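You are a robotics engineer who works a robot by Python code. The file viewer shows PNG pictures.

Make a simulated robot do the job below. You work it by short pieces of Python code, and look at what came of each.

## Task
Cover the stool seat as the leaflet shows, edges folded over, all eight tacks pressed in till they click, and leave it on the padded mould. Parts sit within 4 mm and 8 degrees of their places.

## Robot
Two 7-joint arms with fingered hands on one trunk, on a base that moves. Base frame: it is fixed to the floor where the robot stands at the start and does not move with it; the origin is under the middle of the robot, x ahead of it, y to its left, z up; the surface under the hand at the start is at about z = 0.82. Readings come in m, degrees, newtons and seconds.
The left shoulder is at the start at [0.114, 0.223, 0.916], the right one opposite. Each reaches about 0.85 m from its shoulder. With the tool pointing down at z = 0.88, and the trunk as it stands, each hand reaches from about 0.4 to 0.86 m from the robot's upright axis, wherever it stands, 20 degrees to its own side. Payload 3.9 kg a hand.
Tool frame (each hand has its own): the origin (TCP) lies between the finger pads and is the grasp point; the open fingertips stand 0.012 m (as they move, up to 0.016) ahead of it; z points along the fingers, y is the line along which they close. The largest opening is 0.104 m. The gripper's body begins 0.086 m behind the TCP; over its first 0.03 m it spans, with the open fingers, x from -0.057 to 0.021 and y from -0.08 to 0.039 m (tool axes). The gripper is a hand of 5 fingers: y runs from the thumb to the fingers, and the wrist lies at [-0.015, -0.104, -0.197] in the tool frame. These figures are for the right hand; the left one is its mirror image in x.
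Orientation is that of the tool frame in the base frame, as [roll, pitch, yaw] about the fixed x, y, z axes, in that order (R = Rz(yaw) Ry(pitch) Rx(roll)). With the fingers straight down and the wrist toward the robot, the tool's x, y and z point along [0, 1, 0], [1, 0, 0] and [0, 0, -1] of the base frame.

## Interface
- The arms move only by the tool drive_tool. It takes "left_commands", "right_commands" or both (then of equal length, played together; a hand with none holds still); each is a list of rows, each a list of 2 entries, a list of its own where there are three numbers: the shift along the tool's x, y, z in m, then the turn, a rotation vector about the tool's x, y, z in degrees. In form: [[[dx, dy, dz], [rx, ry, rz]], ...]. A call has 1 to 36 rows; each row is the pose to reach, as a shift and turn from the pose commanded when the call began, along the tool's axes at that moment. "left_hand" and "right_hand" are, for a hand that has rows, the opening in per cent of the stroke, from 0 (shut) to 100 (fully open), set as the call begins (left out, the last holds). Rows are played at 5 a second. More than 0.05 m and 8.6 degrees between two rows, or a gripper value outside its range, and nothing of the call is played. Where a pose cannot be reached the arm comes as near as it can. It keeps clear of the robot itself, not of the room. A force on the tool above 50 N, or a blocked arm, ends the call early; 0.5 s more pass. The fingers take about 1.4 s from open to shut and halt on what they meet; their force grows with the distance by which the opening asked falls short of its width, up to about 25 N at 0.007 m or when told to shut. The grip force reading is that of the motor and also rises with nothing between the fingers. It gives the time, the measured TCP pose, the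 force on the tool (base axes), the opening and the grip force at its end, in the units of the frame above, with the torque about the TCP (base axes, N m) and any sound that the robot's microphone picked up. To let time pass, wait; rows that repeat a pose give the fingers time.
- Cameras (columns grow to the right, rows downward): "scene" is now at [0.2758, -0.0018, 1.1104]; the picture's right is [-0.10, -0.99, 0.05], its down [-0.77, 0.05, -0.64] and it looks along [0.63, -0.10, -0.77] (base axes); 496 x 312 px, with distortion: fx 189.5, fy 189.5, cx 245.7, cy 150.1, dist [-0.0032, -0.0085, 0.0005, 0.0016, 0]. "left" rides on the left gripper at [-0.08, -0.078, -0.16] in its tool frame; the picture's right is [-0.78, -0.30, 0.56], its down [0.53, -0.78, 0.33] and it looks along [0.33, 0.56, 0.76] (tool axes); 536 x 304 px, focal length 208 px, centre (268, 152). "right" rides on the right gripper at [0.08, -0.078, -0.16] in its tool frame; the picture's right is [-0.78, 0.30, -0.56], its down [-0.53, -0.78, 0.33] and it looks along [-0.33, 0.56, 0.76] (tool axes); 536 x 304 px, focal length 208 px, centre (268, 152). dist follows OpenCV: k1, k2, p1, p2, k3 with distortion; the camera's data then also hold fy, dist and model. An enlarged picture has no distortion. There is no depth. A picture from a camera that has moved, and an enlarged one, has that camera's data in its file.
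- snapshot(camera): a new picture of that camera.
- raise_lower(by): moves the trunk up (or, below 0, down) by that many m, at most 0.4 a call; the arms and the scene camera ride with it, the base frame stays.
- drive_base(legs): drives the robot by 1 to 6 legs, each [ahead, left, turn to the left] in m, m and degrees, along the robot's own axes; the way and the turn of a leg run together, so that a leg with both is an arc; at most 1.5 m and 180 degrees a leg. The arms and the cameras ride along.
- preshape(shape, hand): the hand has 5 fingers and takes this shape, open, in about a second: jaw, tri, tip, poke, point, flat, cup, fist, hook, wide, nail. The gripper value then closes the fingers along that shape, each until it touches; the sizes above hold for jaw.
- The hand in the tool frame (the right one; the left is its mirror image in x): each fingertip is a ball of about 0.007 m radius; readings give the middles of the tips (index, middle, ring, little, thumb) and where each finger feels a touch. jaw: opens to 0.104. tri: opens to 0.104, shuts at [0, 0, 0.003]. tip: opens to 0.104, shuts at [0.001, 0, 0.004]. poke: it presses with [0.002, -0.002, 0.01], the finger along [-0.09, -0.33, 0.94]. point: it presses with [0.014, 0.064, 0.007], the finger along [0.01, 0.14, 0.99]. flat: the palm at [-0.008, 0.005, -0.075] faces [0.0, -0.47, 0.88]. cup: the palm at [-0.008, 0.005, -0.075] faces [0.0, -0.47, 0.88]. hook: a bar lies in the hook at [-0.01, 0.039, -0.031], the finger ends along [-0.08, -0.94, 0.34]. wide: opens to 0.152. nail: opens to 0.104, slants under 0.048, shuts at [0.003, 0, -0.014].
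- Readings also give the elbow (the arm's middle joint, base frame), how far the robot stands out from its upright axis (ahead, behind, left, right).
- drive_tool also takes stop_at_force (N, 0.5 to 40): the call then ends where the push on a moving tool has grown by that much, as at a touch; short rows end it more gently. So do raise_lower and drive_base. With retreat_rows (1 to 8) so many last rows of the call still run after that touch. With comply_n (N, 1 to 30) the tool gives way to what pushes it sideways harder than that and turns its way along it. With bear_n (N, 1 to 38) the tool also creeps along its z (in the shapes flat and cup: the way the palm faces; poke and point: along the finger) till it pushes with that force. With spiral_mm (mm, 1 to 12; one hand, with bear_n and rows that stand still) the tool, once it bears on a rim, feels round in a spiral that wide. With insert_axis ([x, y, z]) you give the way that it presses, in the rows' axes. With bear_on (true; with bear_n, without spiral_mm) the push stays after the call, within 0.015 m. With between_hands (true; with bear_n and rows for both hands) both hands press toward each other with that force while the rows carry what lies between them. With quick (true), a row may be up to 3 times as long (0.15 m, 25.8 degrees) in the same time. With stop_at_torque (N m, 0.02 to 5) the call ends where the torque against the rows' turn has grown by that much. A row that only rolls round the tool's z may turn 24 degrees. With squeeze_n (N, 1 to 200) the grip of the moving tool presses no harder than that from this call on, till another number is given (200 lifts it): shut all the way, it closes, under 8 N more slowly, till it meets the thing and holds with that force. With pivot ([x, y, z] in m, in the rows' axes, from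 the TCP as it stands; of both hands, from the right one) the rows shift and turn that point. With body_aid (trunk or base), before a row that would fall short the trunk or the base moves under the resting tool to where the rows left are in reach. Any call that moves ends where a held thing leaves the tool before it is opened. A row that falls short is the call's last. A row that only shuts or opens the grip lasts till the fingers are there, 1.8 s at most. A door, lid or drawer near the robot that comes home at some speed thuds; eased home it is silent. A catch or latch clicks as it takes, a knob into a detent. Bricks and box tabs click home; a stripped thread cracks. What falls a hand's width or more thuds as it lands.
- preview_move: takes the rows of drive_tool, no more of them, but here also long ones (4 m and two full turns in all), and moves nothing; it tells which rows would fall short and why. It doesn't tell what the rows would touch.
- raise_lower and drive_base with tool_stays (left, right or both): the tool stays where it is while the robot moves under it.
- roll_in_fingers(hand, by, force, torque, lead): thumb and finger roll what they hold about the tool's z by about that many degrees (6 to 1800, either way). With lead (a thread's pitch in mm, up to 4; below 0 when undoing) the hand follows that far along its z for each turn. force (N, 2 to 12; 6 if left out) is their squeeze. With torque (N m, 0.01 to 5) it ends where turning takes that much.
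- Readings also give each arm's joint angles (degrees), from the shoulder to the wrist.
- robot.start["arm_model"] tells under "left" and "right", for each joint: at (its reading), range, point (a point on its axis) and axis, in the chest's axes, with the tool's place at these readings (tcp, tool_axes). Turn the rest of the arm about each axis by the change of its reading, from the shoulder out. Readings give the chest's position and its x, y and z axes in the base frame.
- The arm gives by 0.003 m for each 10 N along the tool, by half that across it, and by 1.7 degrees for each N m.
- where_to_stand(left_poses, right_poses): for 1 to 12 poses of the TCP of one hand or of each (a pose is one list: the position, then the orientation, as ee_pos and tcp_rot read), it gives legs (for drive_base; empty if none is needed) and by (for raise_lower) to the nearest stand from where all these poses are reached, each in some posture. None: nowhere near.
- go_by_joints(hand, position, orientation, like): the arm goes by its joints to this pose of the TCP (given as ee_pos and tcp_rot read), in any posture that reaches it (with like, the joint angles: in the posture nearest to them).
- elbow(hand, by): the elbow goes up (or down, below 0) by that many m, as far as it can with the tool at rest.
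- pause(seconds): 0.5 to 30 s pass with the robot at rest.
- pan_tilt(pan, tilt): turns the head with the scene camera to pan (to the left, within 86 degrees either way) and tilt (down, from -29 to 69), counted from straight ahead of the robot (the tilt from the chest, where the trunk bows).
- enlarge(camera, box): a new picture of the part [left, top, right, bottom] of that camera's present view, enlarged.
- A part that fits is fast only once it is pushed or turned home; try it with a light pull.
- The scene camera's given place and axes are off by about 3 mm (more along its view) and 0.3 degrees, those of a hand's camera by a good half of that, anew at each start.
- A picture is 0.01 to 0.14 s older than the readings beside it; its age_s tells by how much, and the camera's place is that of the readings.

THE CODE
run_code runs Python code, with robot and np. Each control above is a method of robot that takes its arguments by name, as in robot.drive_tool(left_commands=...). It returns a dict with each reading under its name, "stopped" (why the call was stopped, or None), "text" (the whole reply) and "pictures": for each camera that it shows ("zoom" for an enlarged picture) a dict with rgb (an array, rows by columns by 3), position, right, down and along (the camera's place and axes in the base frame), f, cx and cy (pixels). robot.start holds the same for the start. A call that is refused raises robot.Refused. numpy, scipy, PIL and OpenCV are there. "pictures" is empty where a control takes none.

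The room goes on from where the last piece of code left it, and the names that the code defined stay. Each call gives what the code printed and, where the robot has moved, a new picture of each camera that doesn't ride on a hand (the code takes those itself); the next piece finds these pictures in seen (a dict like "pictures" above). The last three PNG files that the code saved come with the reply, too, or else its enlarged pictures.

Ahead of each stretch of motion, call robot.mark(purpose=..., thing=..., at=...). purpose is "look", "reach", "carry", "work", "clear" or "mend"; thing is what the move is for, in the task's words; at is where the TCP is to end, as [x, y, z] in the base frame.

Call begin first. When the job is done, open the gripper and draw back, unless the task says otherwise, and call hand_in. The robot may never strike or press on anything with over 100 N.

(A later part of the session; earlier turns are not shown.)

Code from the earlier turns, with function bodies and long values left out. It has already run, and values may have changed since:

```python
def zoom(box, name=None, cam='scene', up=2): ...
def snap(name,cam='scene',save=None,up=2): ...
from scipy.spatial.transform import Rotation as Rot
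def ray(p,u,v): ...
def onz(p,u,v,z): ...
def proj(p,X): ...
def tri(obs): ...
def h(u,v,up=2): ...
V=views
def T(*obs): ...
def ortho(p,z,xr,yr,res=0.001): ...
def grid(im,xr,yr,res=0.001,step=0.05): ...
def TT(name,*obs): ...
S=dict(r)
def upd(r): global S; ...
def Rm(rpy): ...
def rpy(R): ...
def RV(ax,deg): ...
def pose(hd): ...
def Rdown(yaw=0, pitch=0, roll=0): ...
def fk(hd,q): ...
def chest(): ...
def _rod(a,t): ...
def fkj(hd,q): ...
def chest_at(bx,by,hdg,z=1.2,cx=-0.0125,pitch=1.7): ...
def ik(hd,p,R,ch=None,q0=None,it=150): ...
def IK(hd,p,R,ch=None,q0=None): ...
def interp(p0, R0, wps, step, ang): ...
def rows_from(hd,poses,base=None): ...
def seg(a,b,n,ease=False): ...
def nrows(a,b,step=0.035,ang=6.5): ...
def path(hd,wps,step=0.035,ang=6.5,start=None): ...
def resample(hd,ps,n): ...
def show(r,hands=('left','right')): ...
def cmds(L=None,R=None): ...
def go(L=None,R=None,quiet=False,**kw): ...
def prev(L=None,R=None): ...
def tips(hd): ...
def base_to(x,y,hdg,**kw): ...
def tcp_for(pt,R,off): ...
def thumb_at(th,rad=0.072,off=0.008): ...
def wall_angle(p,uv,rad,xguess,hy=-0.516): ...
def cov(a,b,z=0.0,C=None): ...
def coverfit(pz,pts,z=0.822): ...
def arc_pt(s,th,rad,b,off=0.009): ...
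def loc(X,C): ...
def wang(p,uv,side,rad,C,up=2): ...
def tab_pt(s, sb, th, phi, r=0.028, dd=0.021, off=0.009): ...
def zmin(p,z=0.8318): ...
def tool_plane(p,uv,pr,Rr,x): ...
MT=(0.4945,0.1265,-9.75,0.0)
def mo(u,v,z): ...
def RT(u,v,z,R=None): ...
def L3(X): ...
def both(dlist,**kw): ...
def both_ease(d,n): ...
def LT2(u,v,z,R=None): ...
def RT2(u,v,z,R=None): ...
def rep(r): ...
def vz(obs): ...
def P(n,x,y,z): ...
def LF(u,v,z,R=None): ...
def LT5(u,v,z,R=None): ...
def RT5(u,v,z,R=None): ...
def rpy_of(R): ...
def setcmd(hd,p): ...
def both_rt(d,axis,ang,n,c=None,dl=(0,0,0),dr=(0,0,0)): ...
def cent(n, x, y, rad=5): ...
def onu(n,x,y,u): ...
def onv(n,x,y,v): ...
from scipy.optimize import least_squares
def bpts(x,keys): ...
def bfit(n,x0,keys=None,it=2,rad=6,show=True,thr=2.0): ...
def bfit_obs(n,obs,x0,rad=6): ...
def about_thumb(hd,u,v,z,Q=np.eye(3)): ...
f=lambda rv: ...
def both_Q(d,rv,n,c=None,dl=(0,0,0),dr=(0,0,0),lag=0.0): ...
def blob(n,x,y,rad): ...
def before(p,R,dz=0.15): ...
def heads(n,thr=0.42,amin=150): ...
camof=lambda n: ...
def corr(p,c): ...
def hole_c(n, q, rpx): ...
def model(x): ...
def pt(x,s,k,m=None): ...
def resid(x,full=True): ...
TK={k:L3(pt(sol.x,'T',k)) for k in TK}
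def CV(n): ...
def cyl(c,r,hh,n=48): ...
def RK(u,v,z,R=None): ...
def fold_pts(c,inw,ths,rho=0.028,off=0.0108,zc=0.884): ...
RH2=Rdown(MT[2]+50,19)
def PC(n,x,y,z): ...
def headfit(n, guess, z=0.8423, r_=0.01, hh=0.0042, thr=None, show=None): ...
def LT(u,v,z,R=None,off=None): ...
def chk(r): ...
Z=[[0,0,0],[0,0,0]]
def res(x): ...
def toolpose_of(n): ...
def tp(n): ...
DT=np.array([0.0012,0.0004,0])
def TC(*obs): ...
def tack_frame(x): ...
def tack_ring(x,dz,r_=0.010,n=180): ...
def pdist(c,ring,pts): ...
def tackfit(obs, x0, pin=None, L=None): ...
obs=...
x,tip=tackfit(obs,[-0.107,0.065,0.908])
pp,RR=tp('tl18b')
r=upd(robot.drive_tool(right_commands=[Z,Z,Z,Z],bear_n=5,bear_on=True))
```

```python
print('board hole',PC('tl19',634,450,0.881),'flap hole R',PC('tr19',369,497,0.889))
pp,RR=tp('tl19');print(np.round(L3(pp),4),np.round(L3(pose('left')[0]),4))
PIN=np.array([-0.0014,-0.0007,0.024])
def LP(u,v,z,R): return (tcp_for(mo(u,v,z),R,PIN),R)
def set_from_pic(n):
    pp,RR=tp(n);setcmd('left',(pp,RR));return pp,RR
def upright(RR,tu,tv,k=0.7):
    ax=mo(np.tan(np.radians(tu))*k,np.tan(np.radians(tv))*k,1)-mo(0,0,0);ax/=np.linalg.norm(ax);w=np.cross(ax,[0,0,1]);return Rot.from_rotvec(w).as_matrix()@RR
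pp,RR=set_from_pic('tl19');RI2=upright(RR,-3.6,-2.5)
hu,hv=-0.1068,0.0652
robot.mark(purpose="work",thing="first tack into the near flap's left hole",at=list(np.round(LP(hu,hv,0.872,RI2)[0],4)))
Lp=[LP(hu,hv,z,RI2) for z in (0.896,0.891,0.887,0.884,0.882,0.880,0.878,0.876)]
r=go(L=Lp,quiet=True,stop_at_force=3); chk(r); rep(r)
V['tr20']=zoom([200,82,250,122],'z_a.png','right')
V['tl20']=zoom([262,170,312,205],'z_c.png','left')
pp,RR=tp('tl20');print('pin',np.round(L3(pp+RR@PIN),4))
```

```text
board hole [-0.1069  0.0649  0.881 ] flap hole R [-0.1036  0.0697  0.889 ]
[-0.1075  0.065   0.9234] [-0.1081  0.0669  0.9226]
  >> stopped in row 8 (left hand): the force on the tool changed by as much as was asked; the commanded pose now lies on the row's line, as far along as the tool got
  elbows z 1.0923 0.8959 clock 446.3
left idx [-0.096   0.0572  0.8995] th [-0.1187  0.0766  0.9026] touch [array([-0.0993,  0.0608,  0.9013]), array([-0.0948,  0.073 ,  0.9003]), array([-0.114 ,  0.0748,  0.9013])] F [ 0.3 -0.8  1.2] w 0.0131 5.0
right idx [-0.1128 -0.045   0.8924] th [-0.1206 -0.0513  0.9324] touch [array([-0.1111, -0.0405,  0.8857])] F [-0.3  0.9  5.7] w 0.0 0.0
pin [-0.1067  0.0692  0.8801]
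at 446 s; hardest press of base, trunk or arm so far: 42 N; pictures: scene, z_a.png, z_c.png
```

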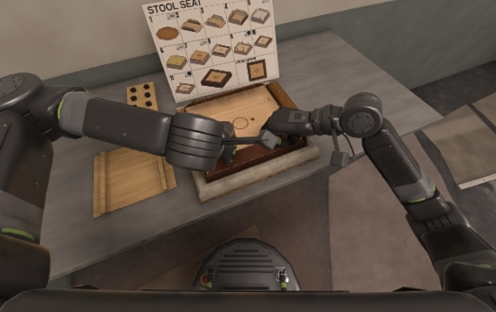

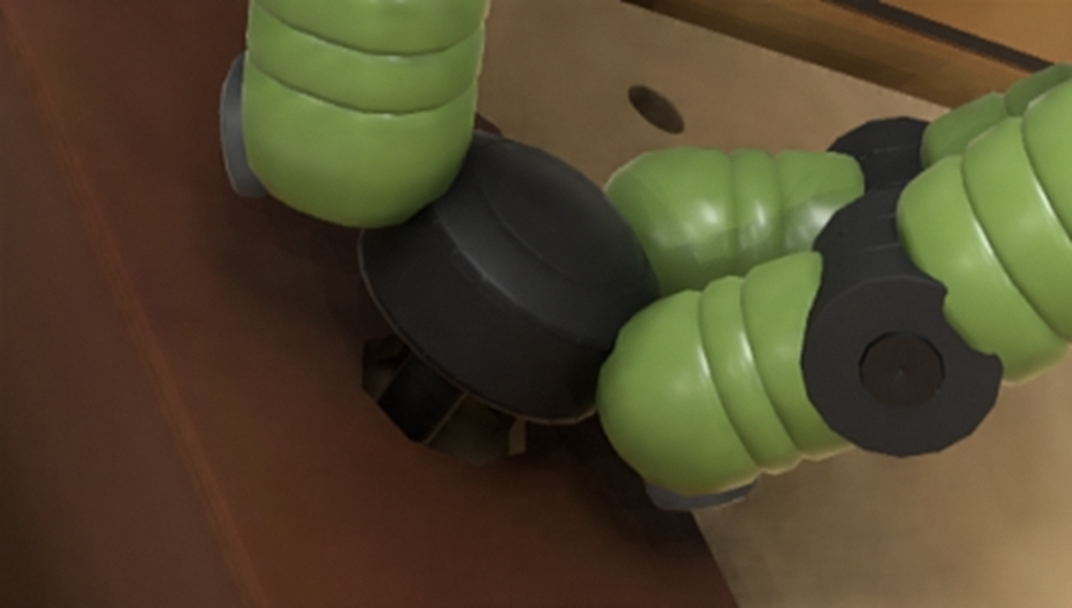

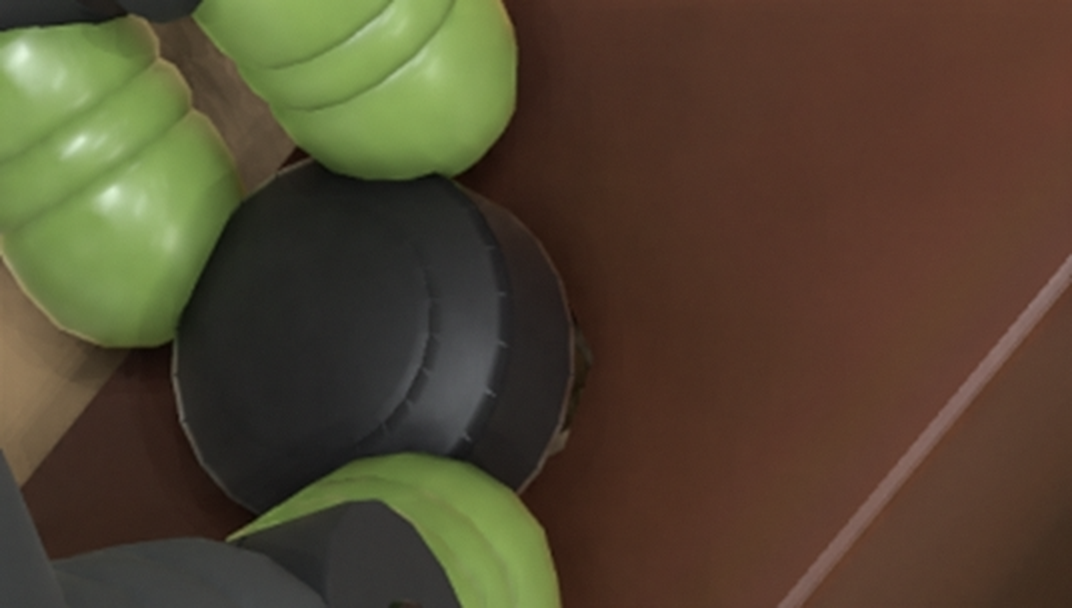

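```python
obs=[('tl20','top',[(172,365),(183,425),(225,485),(235,205),(300,162),(440,176),(490,240),(508,320),(497,395),(470,440)]),
('tl20','bot',[(505,208),(550,262),(572,330),(565,405),(540,465)]),
('tr20','bot',[(358,255),(370,300),(400,340),(455,388),(510,414),(555,423),(590,413)]),
('tr20','top',[(432,222),(452,250),(480,278),(515,303),(560,328),(478,131),(525,143),(580,172),(650,270)])]
x,tip=tackfit(obs,[-0.107,0.068,0.893],L=0.0123)
print('LN',PC('tr20',656,109,0.881),'-> NL',PC('tr20',656,109,0.881)[:2]+[-0.1105+0.06,0.07-0.1237])
for z in (0.885,0.887,0.889): print(z,'flap hole R',PC('tr20',445,400,z),' L vertex',PC('tl20',592,360,z),' before',PC('tl19',665,425,z+0.002))
zoom([215,40,330,110],'z_b.png','right')
V['sb20']=zoom([175,70,315,185],'z_a.png','scene')
```

```text
head bottom [-0.1061  0.069   0.8936] tilt [-1.2 -1.2] h,L [0.0086 0.0123] pin tip [-0.1058  0.0693  0.8813] rms 0.19
LN [-0.0565  0.1199  0.881 ] -> NL [-0.107   0.0662]
0.885 flap hole R [-0.104   0.0688  0.885 ]  L vertex [-0.1107  0.0632  0.885 ]  before [-0.1105  0.0611  0.887 ]
0.887 flap hole R [-0.1061  0.0665  0.887 ]  L vertex [-0.1116  0.0629  0.887 ]  before [-0.1115  0.0607  0.889 ]
0.889 flap hole R [-0.1083  0.0641  0.889 ]  L vertex [-0.1126  0.0625  0.889 ]  before [-0.1125  0.0603  0.891 ]
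at 446 s; hardest press of base, trunk or arm so far: 42 N; pictures: z_b.png, z_a.png
```

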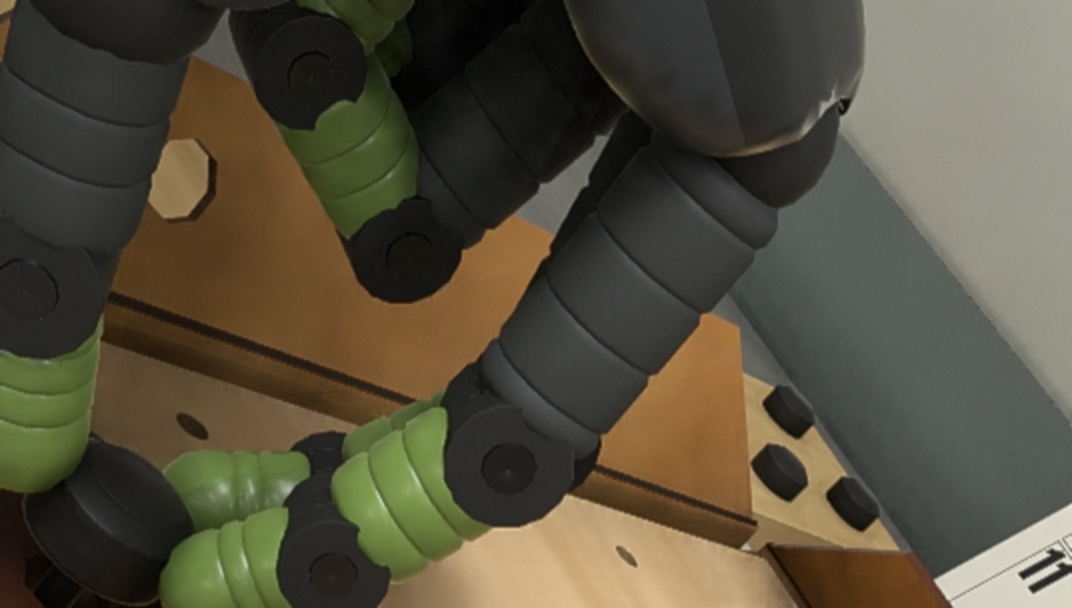

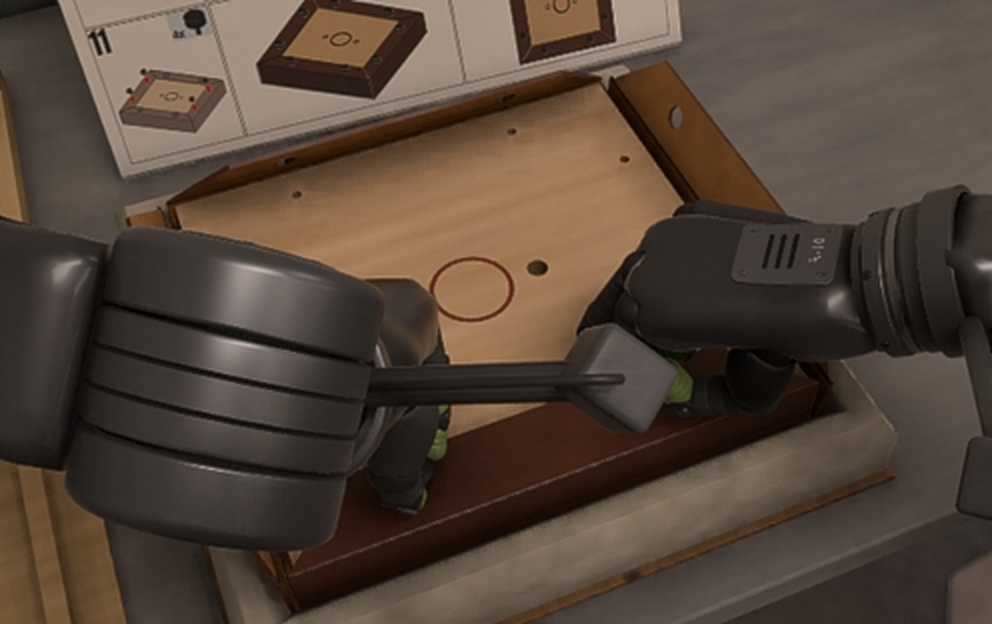

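```python
def relrows(hd,dl,n=None):
    # dl: list of (du,dv,dz) shifts in the mould frame from the commanded pose
    R_=pose(hd)[1];return [[list(map(float,R_.T@(mo(*d)-mo(0,0,0)))),[0,0,0]] for d in dl]
r=upd(robot.drive_tool(left_commands=relrows('left',[(-0.0006,-0.0011,0.0008),(-0.0012,-0.0022,0.0008),(-0.0012,-0.0022,0.0),(-0.0012,-0.0022,-0.002),(-0.0012,-0.0022,-0.004),(-0.0012,-0.0022,-0.006)]),stop_at_force=4)); chk(r); rep(r)
V['tr21']=zoom([200,82,250,122],'z_a.png','right')
V['tl21']=zoom([262,170,312,205],'z_c.png','left')
pp,RR=tp('tl21');print('pin',np.round(L3(pp+RR@PIN),4))
```

```text
>> stopped in row 6 (left hand): the force on the tool changed by as much as was asked; the commanded pose now lies on the row's line, as far along as the tool got
  elbows z 1.0933 0.8928 clock 448.1
left idx [-0.0962  0.0554  0.8994] th [-0.1189  0.0754  0.9021] touch [array([-0.0994,  0.058 ,  0.8986]), array([-0.0944,  0.0719,  0.8986]), array([-0.1145,  0.0723,  0.8989])] F [-0.2  0.2  0.1] w 0.0125 5.0
right idx [-0.1125 -0.0453  0.8921] th [-0.121  -0.0513  0.9322] touch [array([-0.1115, -0.0399,  0.8853])] F [0.3 1.1 4.5] w 0.0 0.0
pin [-0.1069  0.0652  0.8812]
at 448 s; hardest press of base, trunk or arm so far: 42 N; pictures: scene, z_a.png, z_c.png
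```

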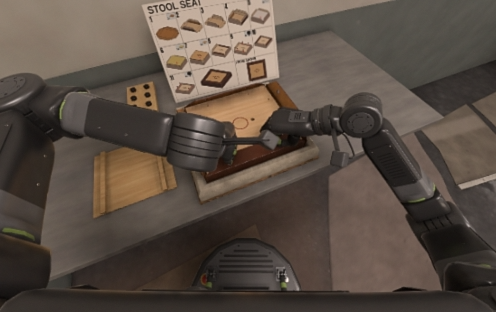

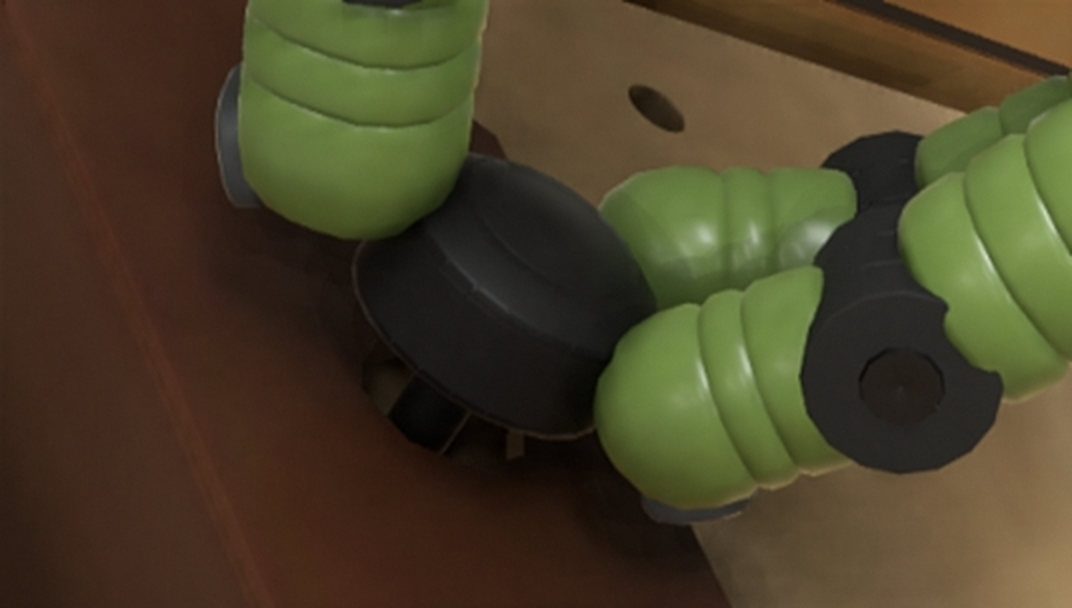

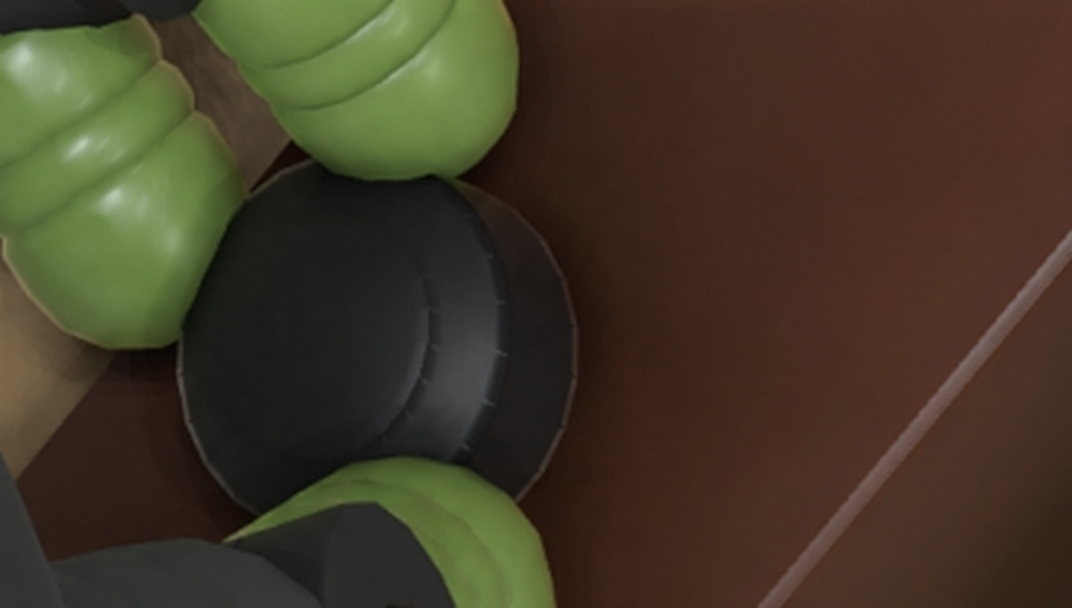

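```python
Rl=pose('left')[1];ax=list(map(float,Rl.T@np.array([0,0,-1.0])))
r=upd(robot.drive_tool(left_commands=[Z,Z,Z],bear_n=12,spiral_mm=3,insert_axis=ax)); print(r['text'][-900:]); chk(r); rep(r)
V['tr22']=zoom([200,82,250,122],'z_a.png','right')
V['tl22']=zoom([262,170,312,205],'z_c.png','left')
pp,RR=tp('tl22');print('pin',np.round(L3(pp+RR@PIN),4))
```

```text
s: [[0.0028, -0.006, -0.0006], [-0.0089, -0.0028, -0.0477], [-0.0259, -0.0071, -0.0549], [-0.0379, -0.0088, -0.0626], [0.0062, -0.0029, -0.0417]]
right_touch: [[0.0062, -0.0056, 0.0088], -, -, -, -]
right_joint angles: [34.5, 36.8, -28.6, 122.8, 74.5, -69.5, -20.0]
right_elbow: [0.017, -0.0644, 0.8921]
left joints allow a turn about the tool's z of: [260.0, -70.0]
the left tool went since the first touch: [0.0007, -0.0011, -0.0068]
trunk travel left (down, up): [-0.237, 0.154]
robot x, y, heading: [0.081, 0.3792, -32.0]
stands out: [0.458, 0.4, 0.406, 0.501]
chest position: [0.0723, 0.3692, 1.1237]
chest axes: [[0.8449, -0.5279, -0.0869], [0.531, 0.8473, 0.0153], [0.0656, -0.0591, 0.9961]]
head pan, tilt: [0.0, 52.0]
hardest press of base, trunk or arm so far: 42 N
stopped in row 3 (left hand): it sank and bears again, or is held from two sides; the commanded pose is now the measured one
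  >> stopped in row 3 (left hand): it sank and bears again, or is held from two sides; the commanded pose is now the measured one
  elbows z 1.0875 0.8921 clock 451.7
left idx [-0.0955  0.056   0.8913] th [-0.1191  0.0753  0.892 ] touch [array([-0.0997,  0.0601,  0.8914]), array([-0.096 ,  0.0705,  0.8909]), array([-0.1149,  0.0737,  0.8914])] F [-0.4  0.3  3.4] w 0.0104 5.3
right idx [-0.1119 -0.045   0.8897] th [-0.1215 -0.0512  0.9294] touch [array([-0.1122, -0.0401,  0.8809])] F [ 1.  -0.5  5.6] w 0.0 0.0
pin [-0.106   0.067   0.8723]
at 452 s; hardest press of base, trunk or arm so far: 42 N; pictures: scene, z_a.png, z_c.png
```

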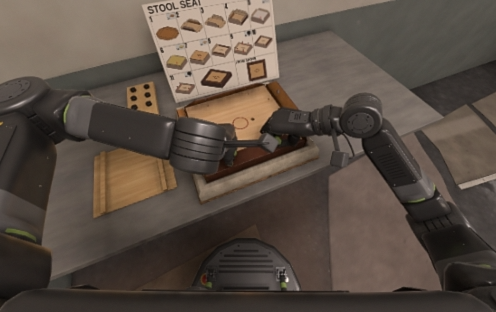

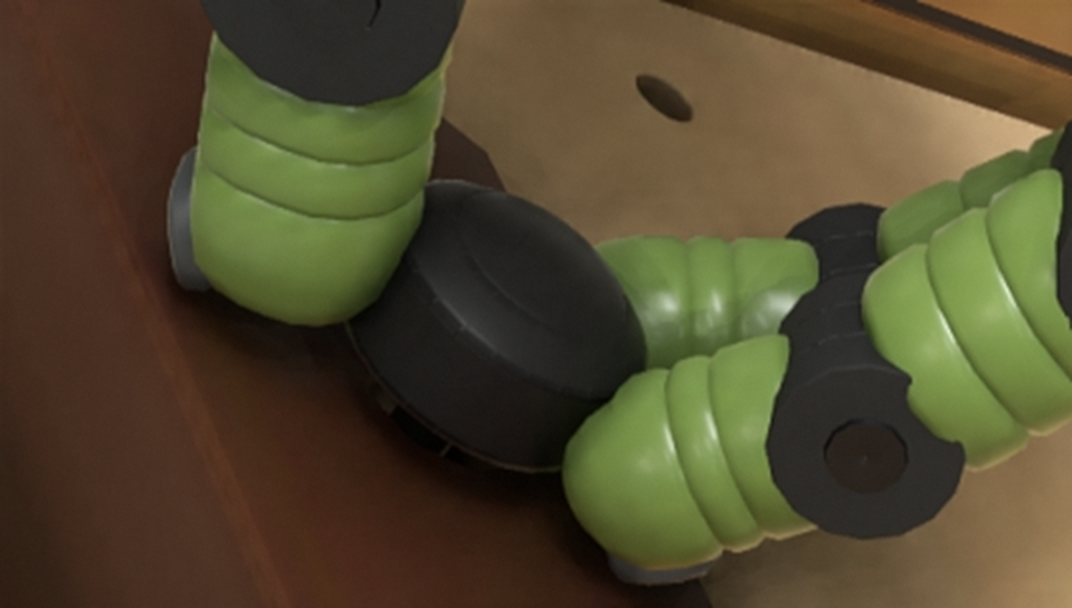

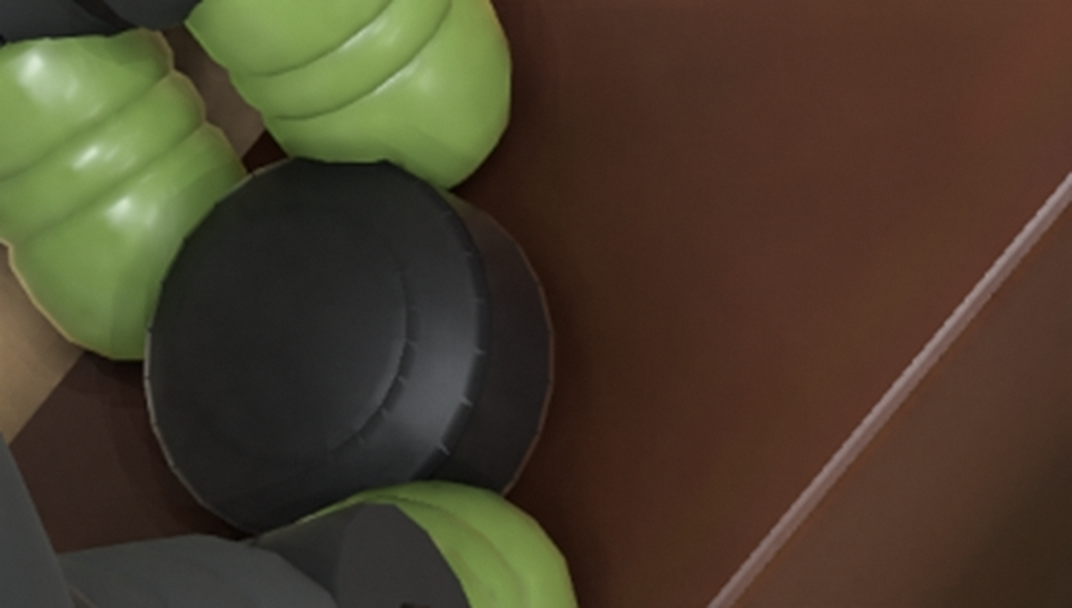

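```python
obs=[('tl22','top',[(145,372),(155,440),(200,505),(150,325),(185,235),(250,175),(385,163),(445,205),(480,270),(487,340),(472,405),(445,452)]),
('tl22','bot',[(490,215),(530,262),(552,335),(548,400),(520,470)]),
('tr22','bot',[(346,325),(360,362),(395,405),(445,443),(500,468),(550,471)]),
('tr22','top',[(408,255),(432,295),(460,325),(497,357),(545,385),(590,397),(440,181),(490,187),(545,213),(600,257),(640,330)])]
x,tip=tackfit(obs,[-0.107,0.068,0.89],L=0.0123)
pp,RR=tp('tl22');print('head bottom in tool',np.round(RR.T@(mo(*x[:3])-pp),4))
for z in (0.877,0.879,0.881): print('LN',PC('tr22',664,97,z),'before',PC('tr21',656,108,z))
V['sb22']=zoom([175,70,315,185],'z_a.png','scene')
for n in ('sb20','sb22'):
    print(n,{k:np.round(L3(onz(CV(n),*cent(n,*p,5),0.881))[:2],4) for k,p in dict(FL=(297,194),FR=(513,131),RF=(625,159),VR=(538,268)).items()})
print(r['text'][:700])
```

```text
head bottom [-0.1058  0.0682  0.8868] tilt [-2.5 -2. ] h,L [0.009  0.0123] pin tip [-0.1052  0.0686  0.8745] rms 0.35
head bottom in tool [-0.0009 -0.0014  0.0095]
LN [-0.0539  0.1256  0.877 ] before [-0.051   0.1259  0.877 ]
LN [-0.0567  0.1226  0.879 ] before [-0.0538  0.1229  0.879 ]
LN [-0.0595  0.1195  0.881 ] before [-0.0566  0.1198  0.881 ]
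sb20 {'FL': array([0.1142, 0.0678]), 'FR': array([ 0.1142, -0.0723]), 'RF': array([ 0.064, -0.126]), 'VR': array([ 0.0036, -0.0418])}
sb22 {'FL': array([0.114 , 0.0678]), 'FR': array([ 0.1142, -0.0722]), 'RF': array([ 0.0638, -0.1259]), 'VR': array([ 0.0035, -0.0416])}
clock: 451.7
left_ee_pos: [0.4035, 0.2127, 0.8955]
left_tcp_rot: [-178.3, 2.6, 58.3]
left_force: [-0.3, 0.4, 3.4]
left_mean force: [-0.17, -0.03, 6.77]
left_torque: [0.04, 0.02, 0.0]
left_width: 0.0104
left_grip_force: 5.3
left_shape: tri
left_fingertips: [[-0.0091, 0.0134, 0.0042], [0.0092, 0.012, 0.0039], [0.0246, -0.0048, -0.0635], [0.0368, -0.0062, -0.0693], [-0.0001, -0.0158, 0.004]]
left_touch: [[-0.0069, 0.0079, 0.0042], [0.0042, 0.0074, 0.0042], -, -, [0.0001, -0.0113, 0.0044]]
left_joint angles: [88.9, 28.6, -90.3, 135.7, 49.0, -98.4, 105.2]
left_elbow: [0.5557, 0.5136, 1.0875]
right_ee_pos: [0.3829, 0.1027, 0.8911]
right_tcp_rot: [160.3, -0.2, 129.8]
right_force: [0.9, -0.7, 5.6]
r
at 452 s; hardest press of base, trunk or arm so far: 42 N; pictures: z_a.png
```

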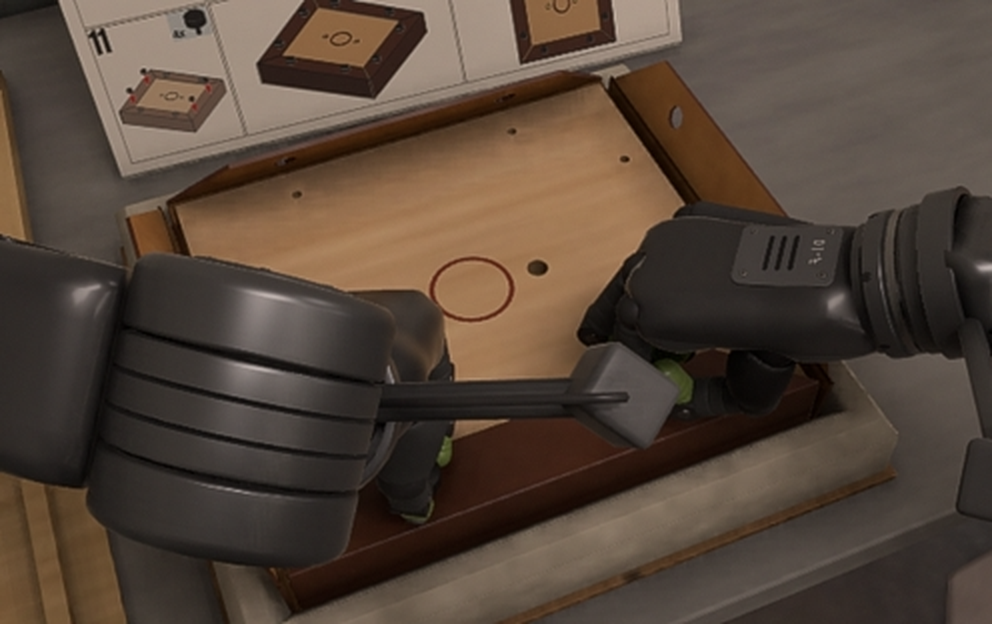

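```python
robot.mark(purpose="work",thing="first tack pressed home",at=list(np.round(pose('left')[0]+[0,0,0.008],4)))
r=upd(robot.drive_tool(left_commands=[Z,[[0,0,-0.002],[0,0,0]],[[0,0.001,-0.010],[0,0,0]],[[0,0.003,-0.017],[0,0,0]]],left_hand=22)); chk(r); rep(r)
V['tr23']=zoom([200,82,250,122],'z_b.png','right')
r=upd(robot.drive_tool(left_commands=[[[0,0.001,0],[0,0,0]]]*2,left_hand=0,squeeze_n=15)); chk(r); rep(r);print(S['left_fingertips'])
V['tr24']=zoom([195,72,260,122],'z_a.png','right')
V['tl24']=zoom([262,170,312,205],'z_c.png','left')
```

```text
elbows z 1.0978 0.8934 clock 454.3
left idx [-0.086   0.0529  0.9073] th [-0.1173  0.0745  0.9098] touch [] F [ 0.2 -0.6 -0.9] w 0.0222 0.1
right idx [-0.1129 -0.0441  0.8884] th [-0.121  -0.0511  0.9293] touch [array([-0.1114, -0.0397,  0.8817])] F [ 1.4 -0.4  4.7] w 0.0 0.0
  elbows z 1.0978 0.8934 clock 455.9
left idx [-0.0994  0.0595  0.9076] th [-0.1005  0.069   0.9112] touch [] F [-0.3 -0.9 -0.5] w 0.0 14.8
right idx [-0.1129 -0.0441  0.8884] th [-0.121  -0.0511  0.9293] touch [array([-0.1118, -0.0397,  0.8812])] F [-0.9  0.6  4.8] w 0.0 0.0
[[-0.008, 0.0018, 0.0048], [0.0077, 0.0023, 0.0027], [0.0246, -0.0071, -0.0582], [0.036, -0.0074, -0.0647], [0.0003, -0.0029, 0.001]]
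at 456 s; hardest press of base, trunk or arm so far: 42 N; pictures: scene, z_b.png, z_a.png, z_c.png
```

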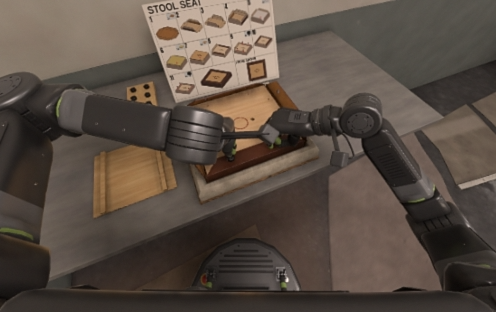

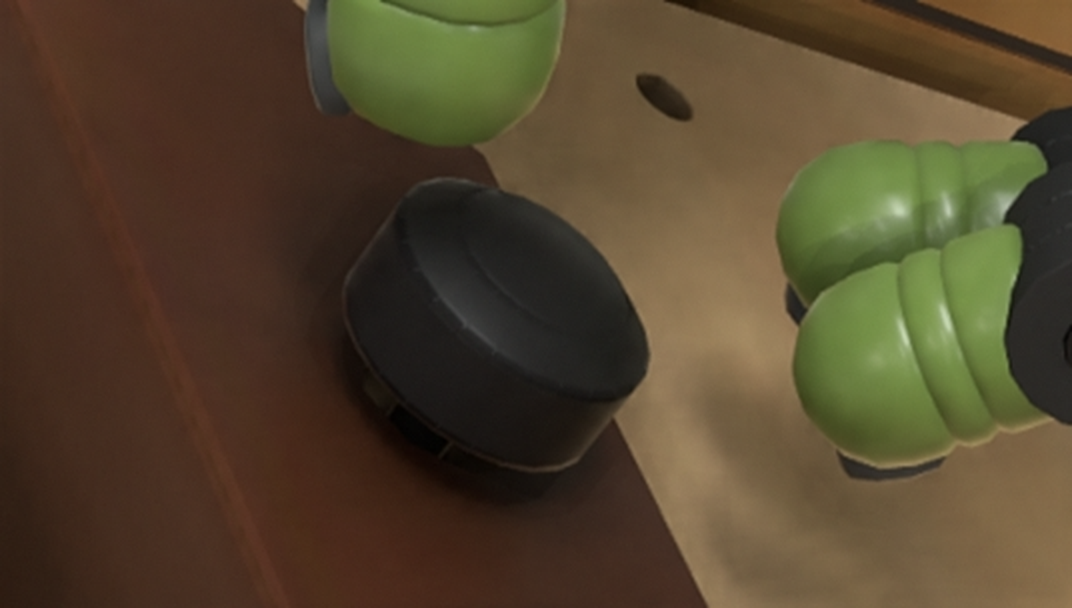

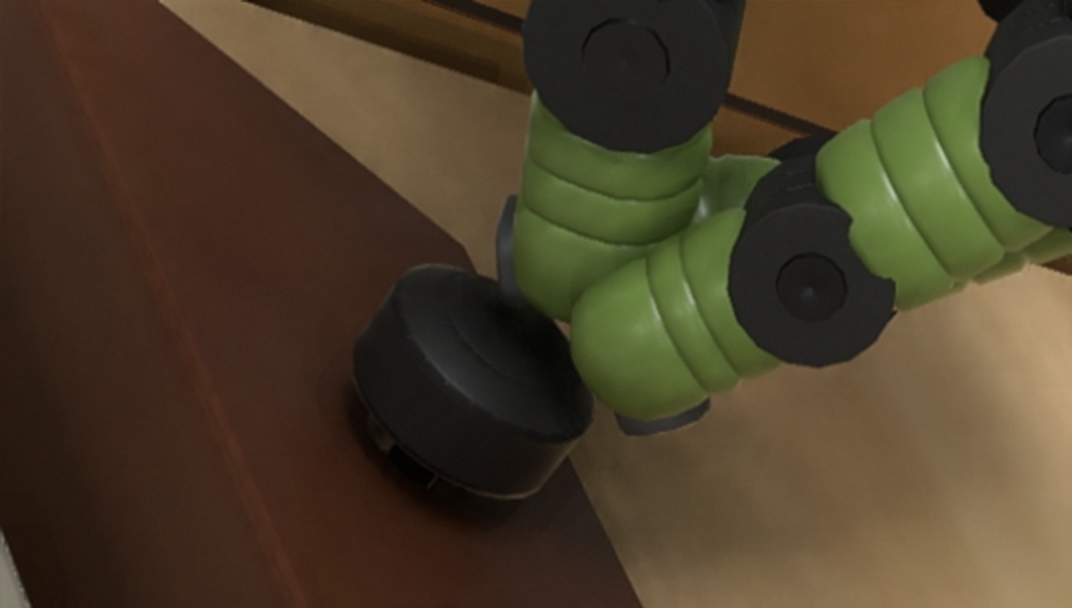

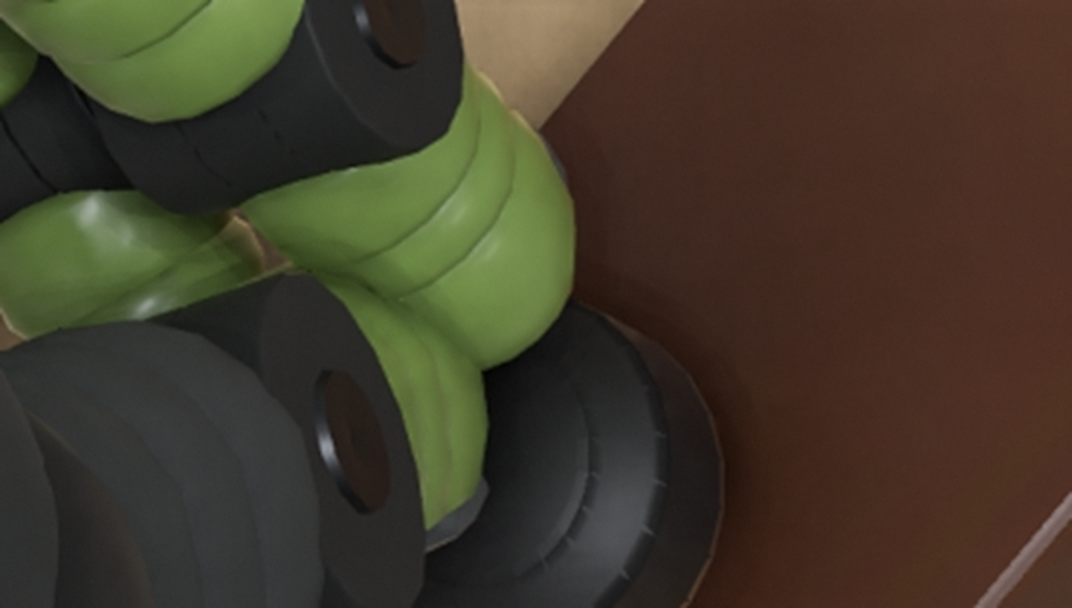

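```python
rows=relrows('left',[(-0.0055,0.004,-0.001)]*8)
r=upd(robot.drive_tool(left_commands=rows,bear_n=20)); print(r['text'][-500:]); chk(r); rep(r);print(S['left_fingertips'],r.get('left_mean force'))
V['tr25']=zoom([195,72,260,122],'z_a.png','right')
V['tl25']=zoom([262,170,312,205],'z_c.png','left')
```

```text
: [34.5, 36.7, -28.6, 122.7, 74.4, -69.4, -20.1]
right_elbow: [0.0195, -0.0629, 0.8938]
left joints allow a turn about the tool's z of: [260.0, -70.0]
trunk travel left (down, up): [-0.237, 0.154]
robot x, y, heading: [0.081, 0.3791, -32.0]
stands out: [0.458, 0.4, 0.407, 0.501]
chest position: [0.0705, 0.369, 1.1233]
chest axes: [[0.8449, -0.528, -0.0861], [0.531, 0.8472, 0.0153], [0.0649, -0.0587, 0.9962]]
head pan, tilt: [0.0, 52.0]
heard: snap
hardest press of base, trunk or arm so far: 42 N
  >> heard: snap
  elbows z 1.0901 0.8938 clock 457.6
left idx [-0.1052  0.0601  0.9011] th [-0.1072  0.0688  0.9028] touch [array([-0.1067,  0.0673,  0.8984])] F [ 2.4  1.3 19.3] w 0.0 15.6
right idx [-0.1132 -0.044   0.8883] th [-0.1214 -0.051   0.9292] touch [array([-0.111 , -0.0394,  0.8818])] F [0.6 0.2 3.8] w 0.0 0.1
[[-0.0084, 0.0027, 0.0038], [0.0077, 0.0023, 0.0027], [0.0249, -0.0031, -0.0656], [0.0373, -0.0059, -0.0711], [-0.0012, -0.0025, 0.0018]] [2.11, -0.3, 15.96]
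at 458 s; hardest press of base, trunk or arm so far: 42 N; pictures: scene, z_a.png, z_c.png
```

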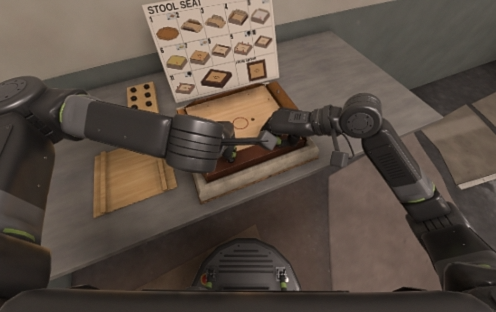

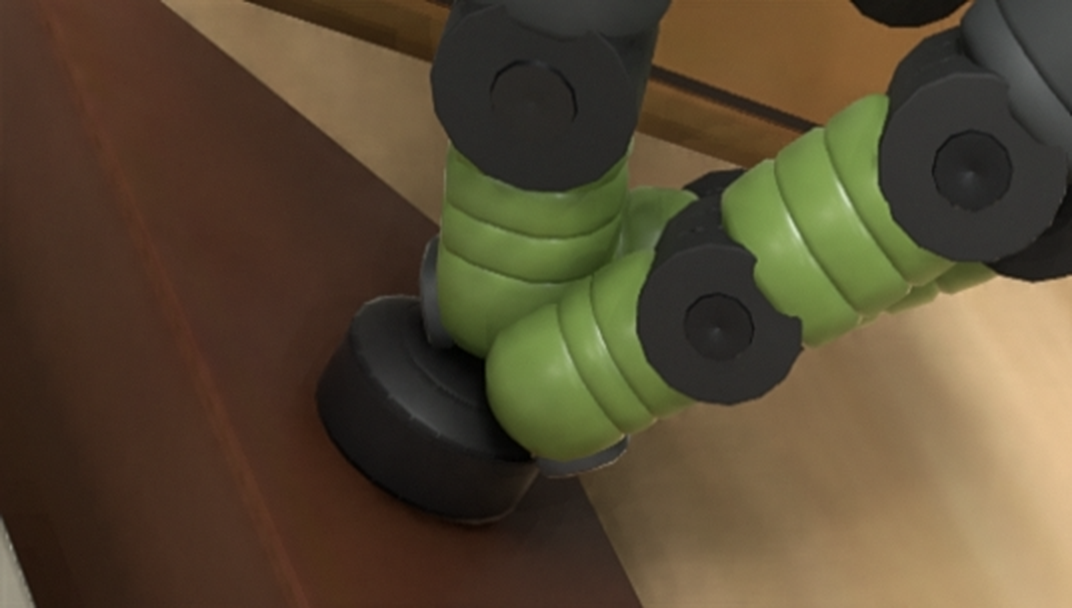

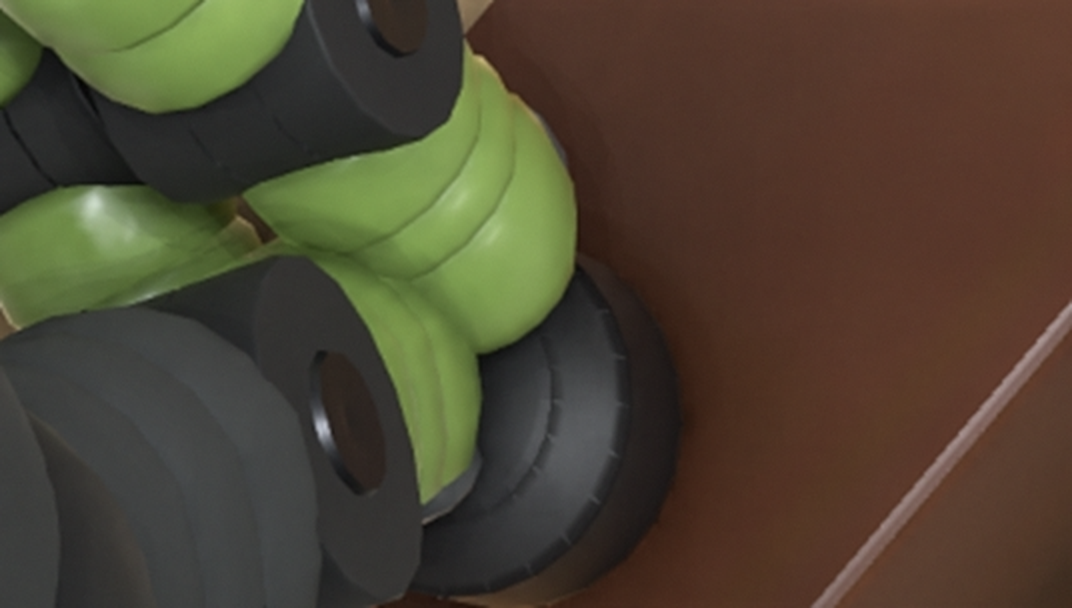

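```python
TKO=np.array([0.001,0.0016,0])
RP=Rdown(MT[2]-20,-0.3);GO=(0,0.0005,0.003)
RH3=Rdown(MT[2]+40,19);vF=-0.040
tk=TK['R1']+TKO
robot.mark(purpose="reach",thing="second tack (left hand) and far flap (right hand)",at=list(np.round(LT(tk[0],tk[1],0.846)[0],4)))
Lp=path('left',[(*LT(-0.105,0.068,0.925,RP),1),(*LT(-0.09,0.075,0.952,RP),1),(*LT(-0.05,0.10,0.968,RP),2),(*LT(0.17,0.215,0.968,RP),7),(*LT(0.225,0.245,0.945,RP),2),(*LT(tk[0],tk[1],0.91,RP),1),(*LT(tk[0],tk[1],0.882,RP),1)])
Rp=path('right',[(*RK(-0.112,-0.044,0.893,RH2),1),(*RK(-0.112,-0.044,0.912,RH2),1),(*RK(-0.095,-0.044,0.935,RH2),1),(*RK(-0.06,-0.044,0.950,RH2),2),(*RK(0.10,vF,0.950,RH3),7),(*RK(0.125,vF,0.945,RH3),1),(*RK(0.132,vF,0.935,RH3),1),(*RK(0.131,vF,0.924,RH3),1)])
print(len(Lp),len(Rp));prev(Lp,Rp)
r=go(Lp,Rp,quiet=True,left_hand=26); chk(r); rep(r);print(np.round(L3(S['right_elbow']),3),np.round(L3(S['left_elbow']),3))
V['tl26']=zoom([235,135,335,245],'z_c.png','left')
V['sb26']=zoom([175,70,315,185],'z_a.png','scene')
```

```text
15 15
every row is in reach
left fingertips at the last pose, as now bent (base frame): [[0.783, 0.33, 0.871], [0.79, 0.346, 0.872], [0.794, 0.363, 0.941], [0.798, 0.374, 0.946], [0.782, 0.34, 0.873]]
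right fingertips at the last pose, as now bent (base frame): [[0.607, 0.061, 0.922], [0.604, 0.044, 0.968], [0.606, 0.027, 0.974], [0.609, 0.014, 0.98], [0.598, 0.058, 0.962]]
  elbows z 1.0944 0.9602 clock 461.8
left idx [0.2659 0.2429 0.8704] th [0.2286 0.2665 0.8719] touch [] F [-0.8  1.2 -0.4] w 0.0278 0.0
right idx [ 0.128  -0.0435  0.923 ] th [ 0.1141 -0.051   0.9637] touch [] F [-0.1  0.4 -0.3] w 0.0 0.0
[-0.259 -0.198  0.96 ] [-0.047  0.537  1.094]
at 462 s; hardest press of base, trunk or arm so far: 42 N; pictures: scene, z_c.png, z_a.png
```

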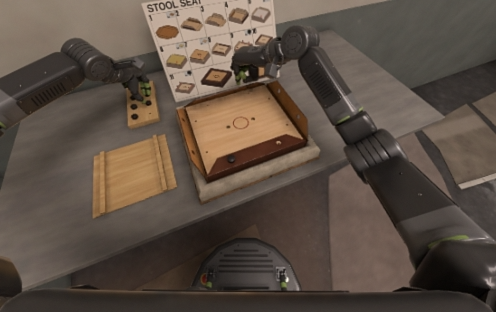

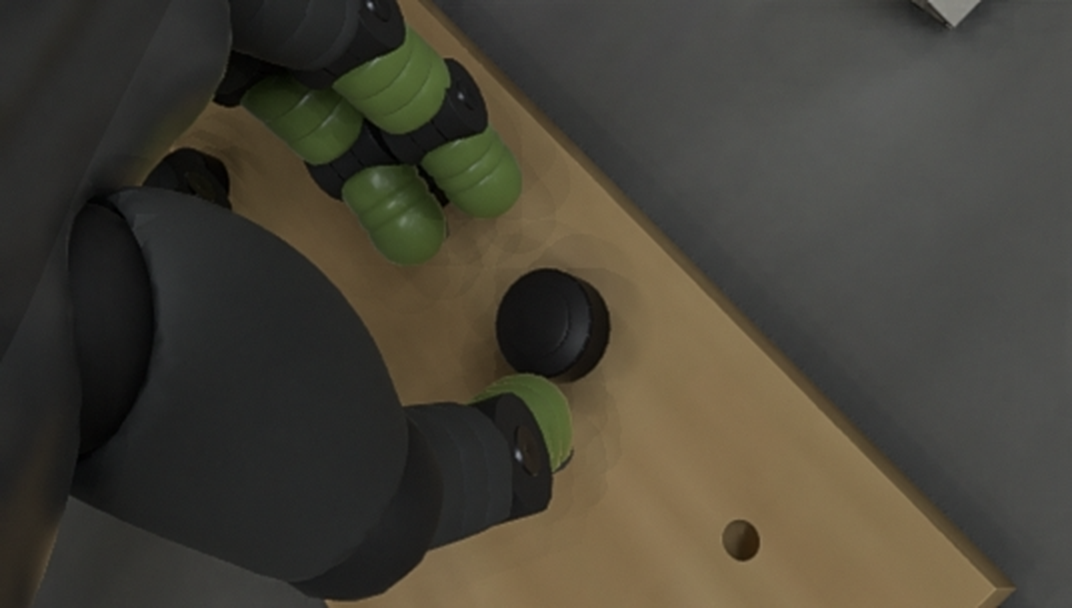

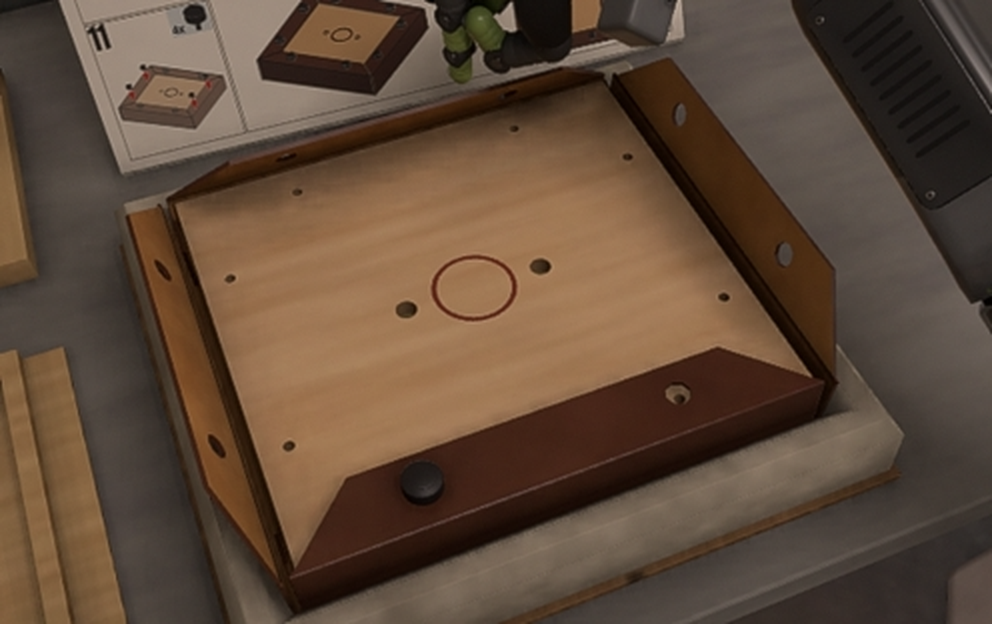

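```python
def tack_seen(n,guess):
    x,a=headfit(n,guess,z=0.8415);pp,RR=tp(n);X=mo(*x,0.8415)+RR@DT
    print('area',round(a,2),'tcp',np.round(L3(pp),4),'tack',np.round(L3(X),4),'in tool',np.round(RR.T@(X-pp),4));return L3(X)
X=tack_seen('tl26',tk);set_from_pic('tl26')
Lp=path('left',[(*LT(X[0],X[1],0.864,RP),1),(*LT(X[0],X[1],0.857,RP),1),(*LT(X[0],X[1],0.852,RP),1),(*LT(X[0],X[1],0.8505,RP),1)])
Rp=path('right',[(*RK(*q,RH3),1) for q in fold_pts((0.136,vF),(-1,0),[32,46,58,70])])
robot.mark(purpose="work",thing="far flap folded in; left fingers round the second tack",at=list(np.round(RK(0.107,vF,0.892,RH3)[0],4)))
r=go(Lp,Rp,quiet=True); chk(r); rep(r)
setcmd('right',Rp[-1])
Rq=path('right',[(*RK(*fold_pts((0.136,vF),(-1,0),[80])[0],RH3),1),(*RK(0.1075,vF,0.8945,RH3),1),(*RK(0.1072,vF,0.8915,RH3),1)])
r=go(R=Rq,quiet=True,stop_at_force=4); chk(r); rep(r)
V['tl27']=zoom([235,135,335,245],'z_c.png','left');X=tack_seen('tl27',tk)
V['sb27']=zoom([175,70,315,185],'z_a.png','scene')
```

```text
area 1.03 tcp [0.2488 0.2571 0.8747] tack [0.2514 0.2587 0.8415] in tool [0.0022 0.0023 0.0332]
  elbows z 1.0854 0.9459 clock 463.2
left idx [0.2672 0.2447 0.8483] th [0.2299 0.2684 0.8498] touch [] F [-0.5  0.1  0.4] w 0.0278 0.1
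right idx [ 0.1117 -0.0397  0.9038] th [ 0.0952 -0.0487  0.9442] touch [array([ 0.1086, -0.0404,  0.8982])] F [0.8 0.5 1.5] w 0.0 0.1
  elbows z 1.086 0.9352 clock 464.4
left idx [0.2671 0.245  0.8485] th [0.2297 0.2687 0.85  ] touch [] F [-0.2 -1.   0.2] w 0.0278 0.1
right idx [ 0.109  -0.0396  0.894 ] th [ 0.088  -0.0502  0.9344] touch [array([ 0.1096, -0.0371,  0.8869])] F [-0.6  0.5  3.7] w 0.0 0.0
area 1.17 tcp [0.2516 0.2581 0.8521] tack [0.2502 0.2588 0.8415] in tool [ 0.0001 -0.0015  0.0106]
at 464 s; hardest press of base, trunk or arm so far: 42 N; pictures: scene, z_c.png, z_a.png
```

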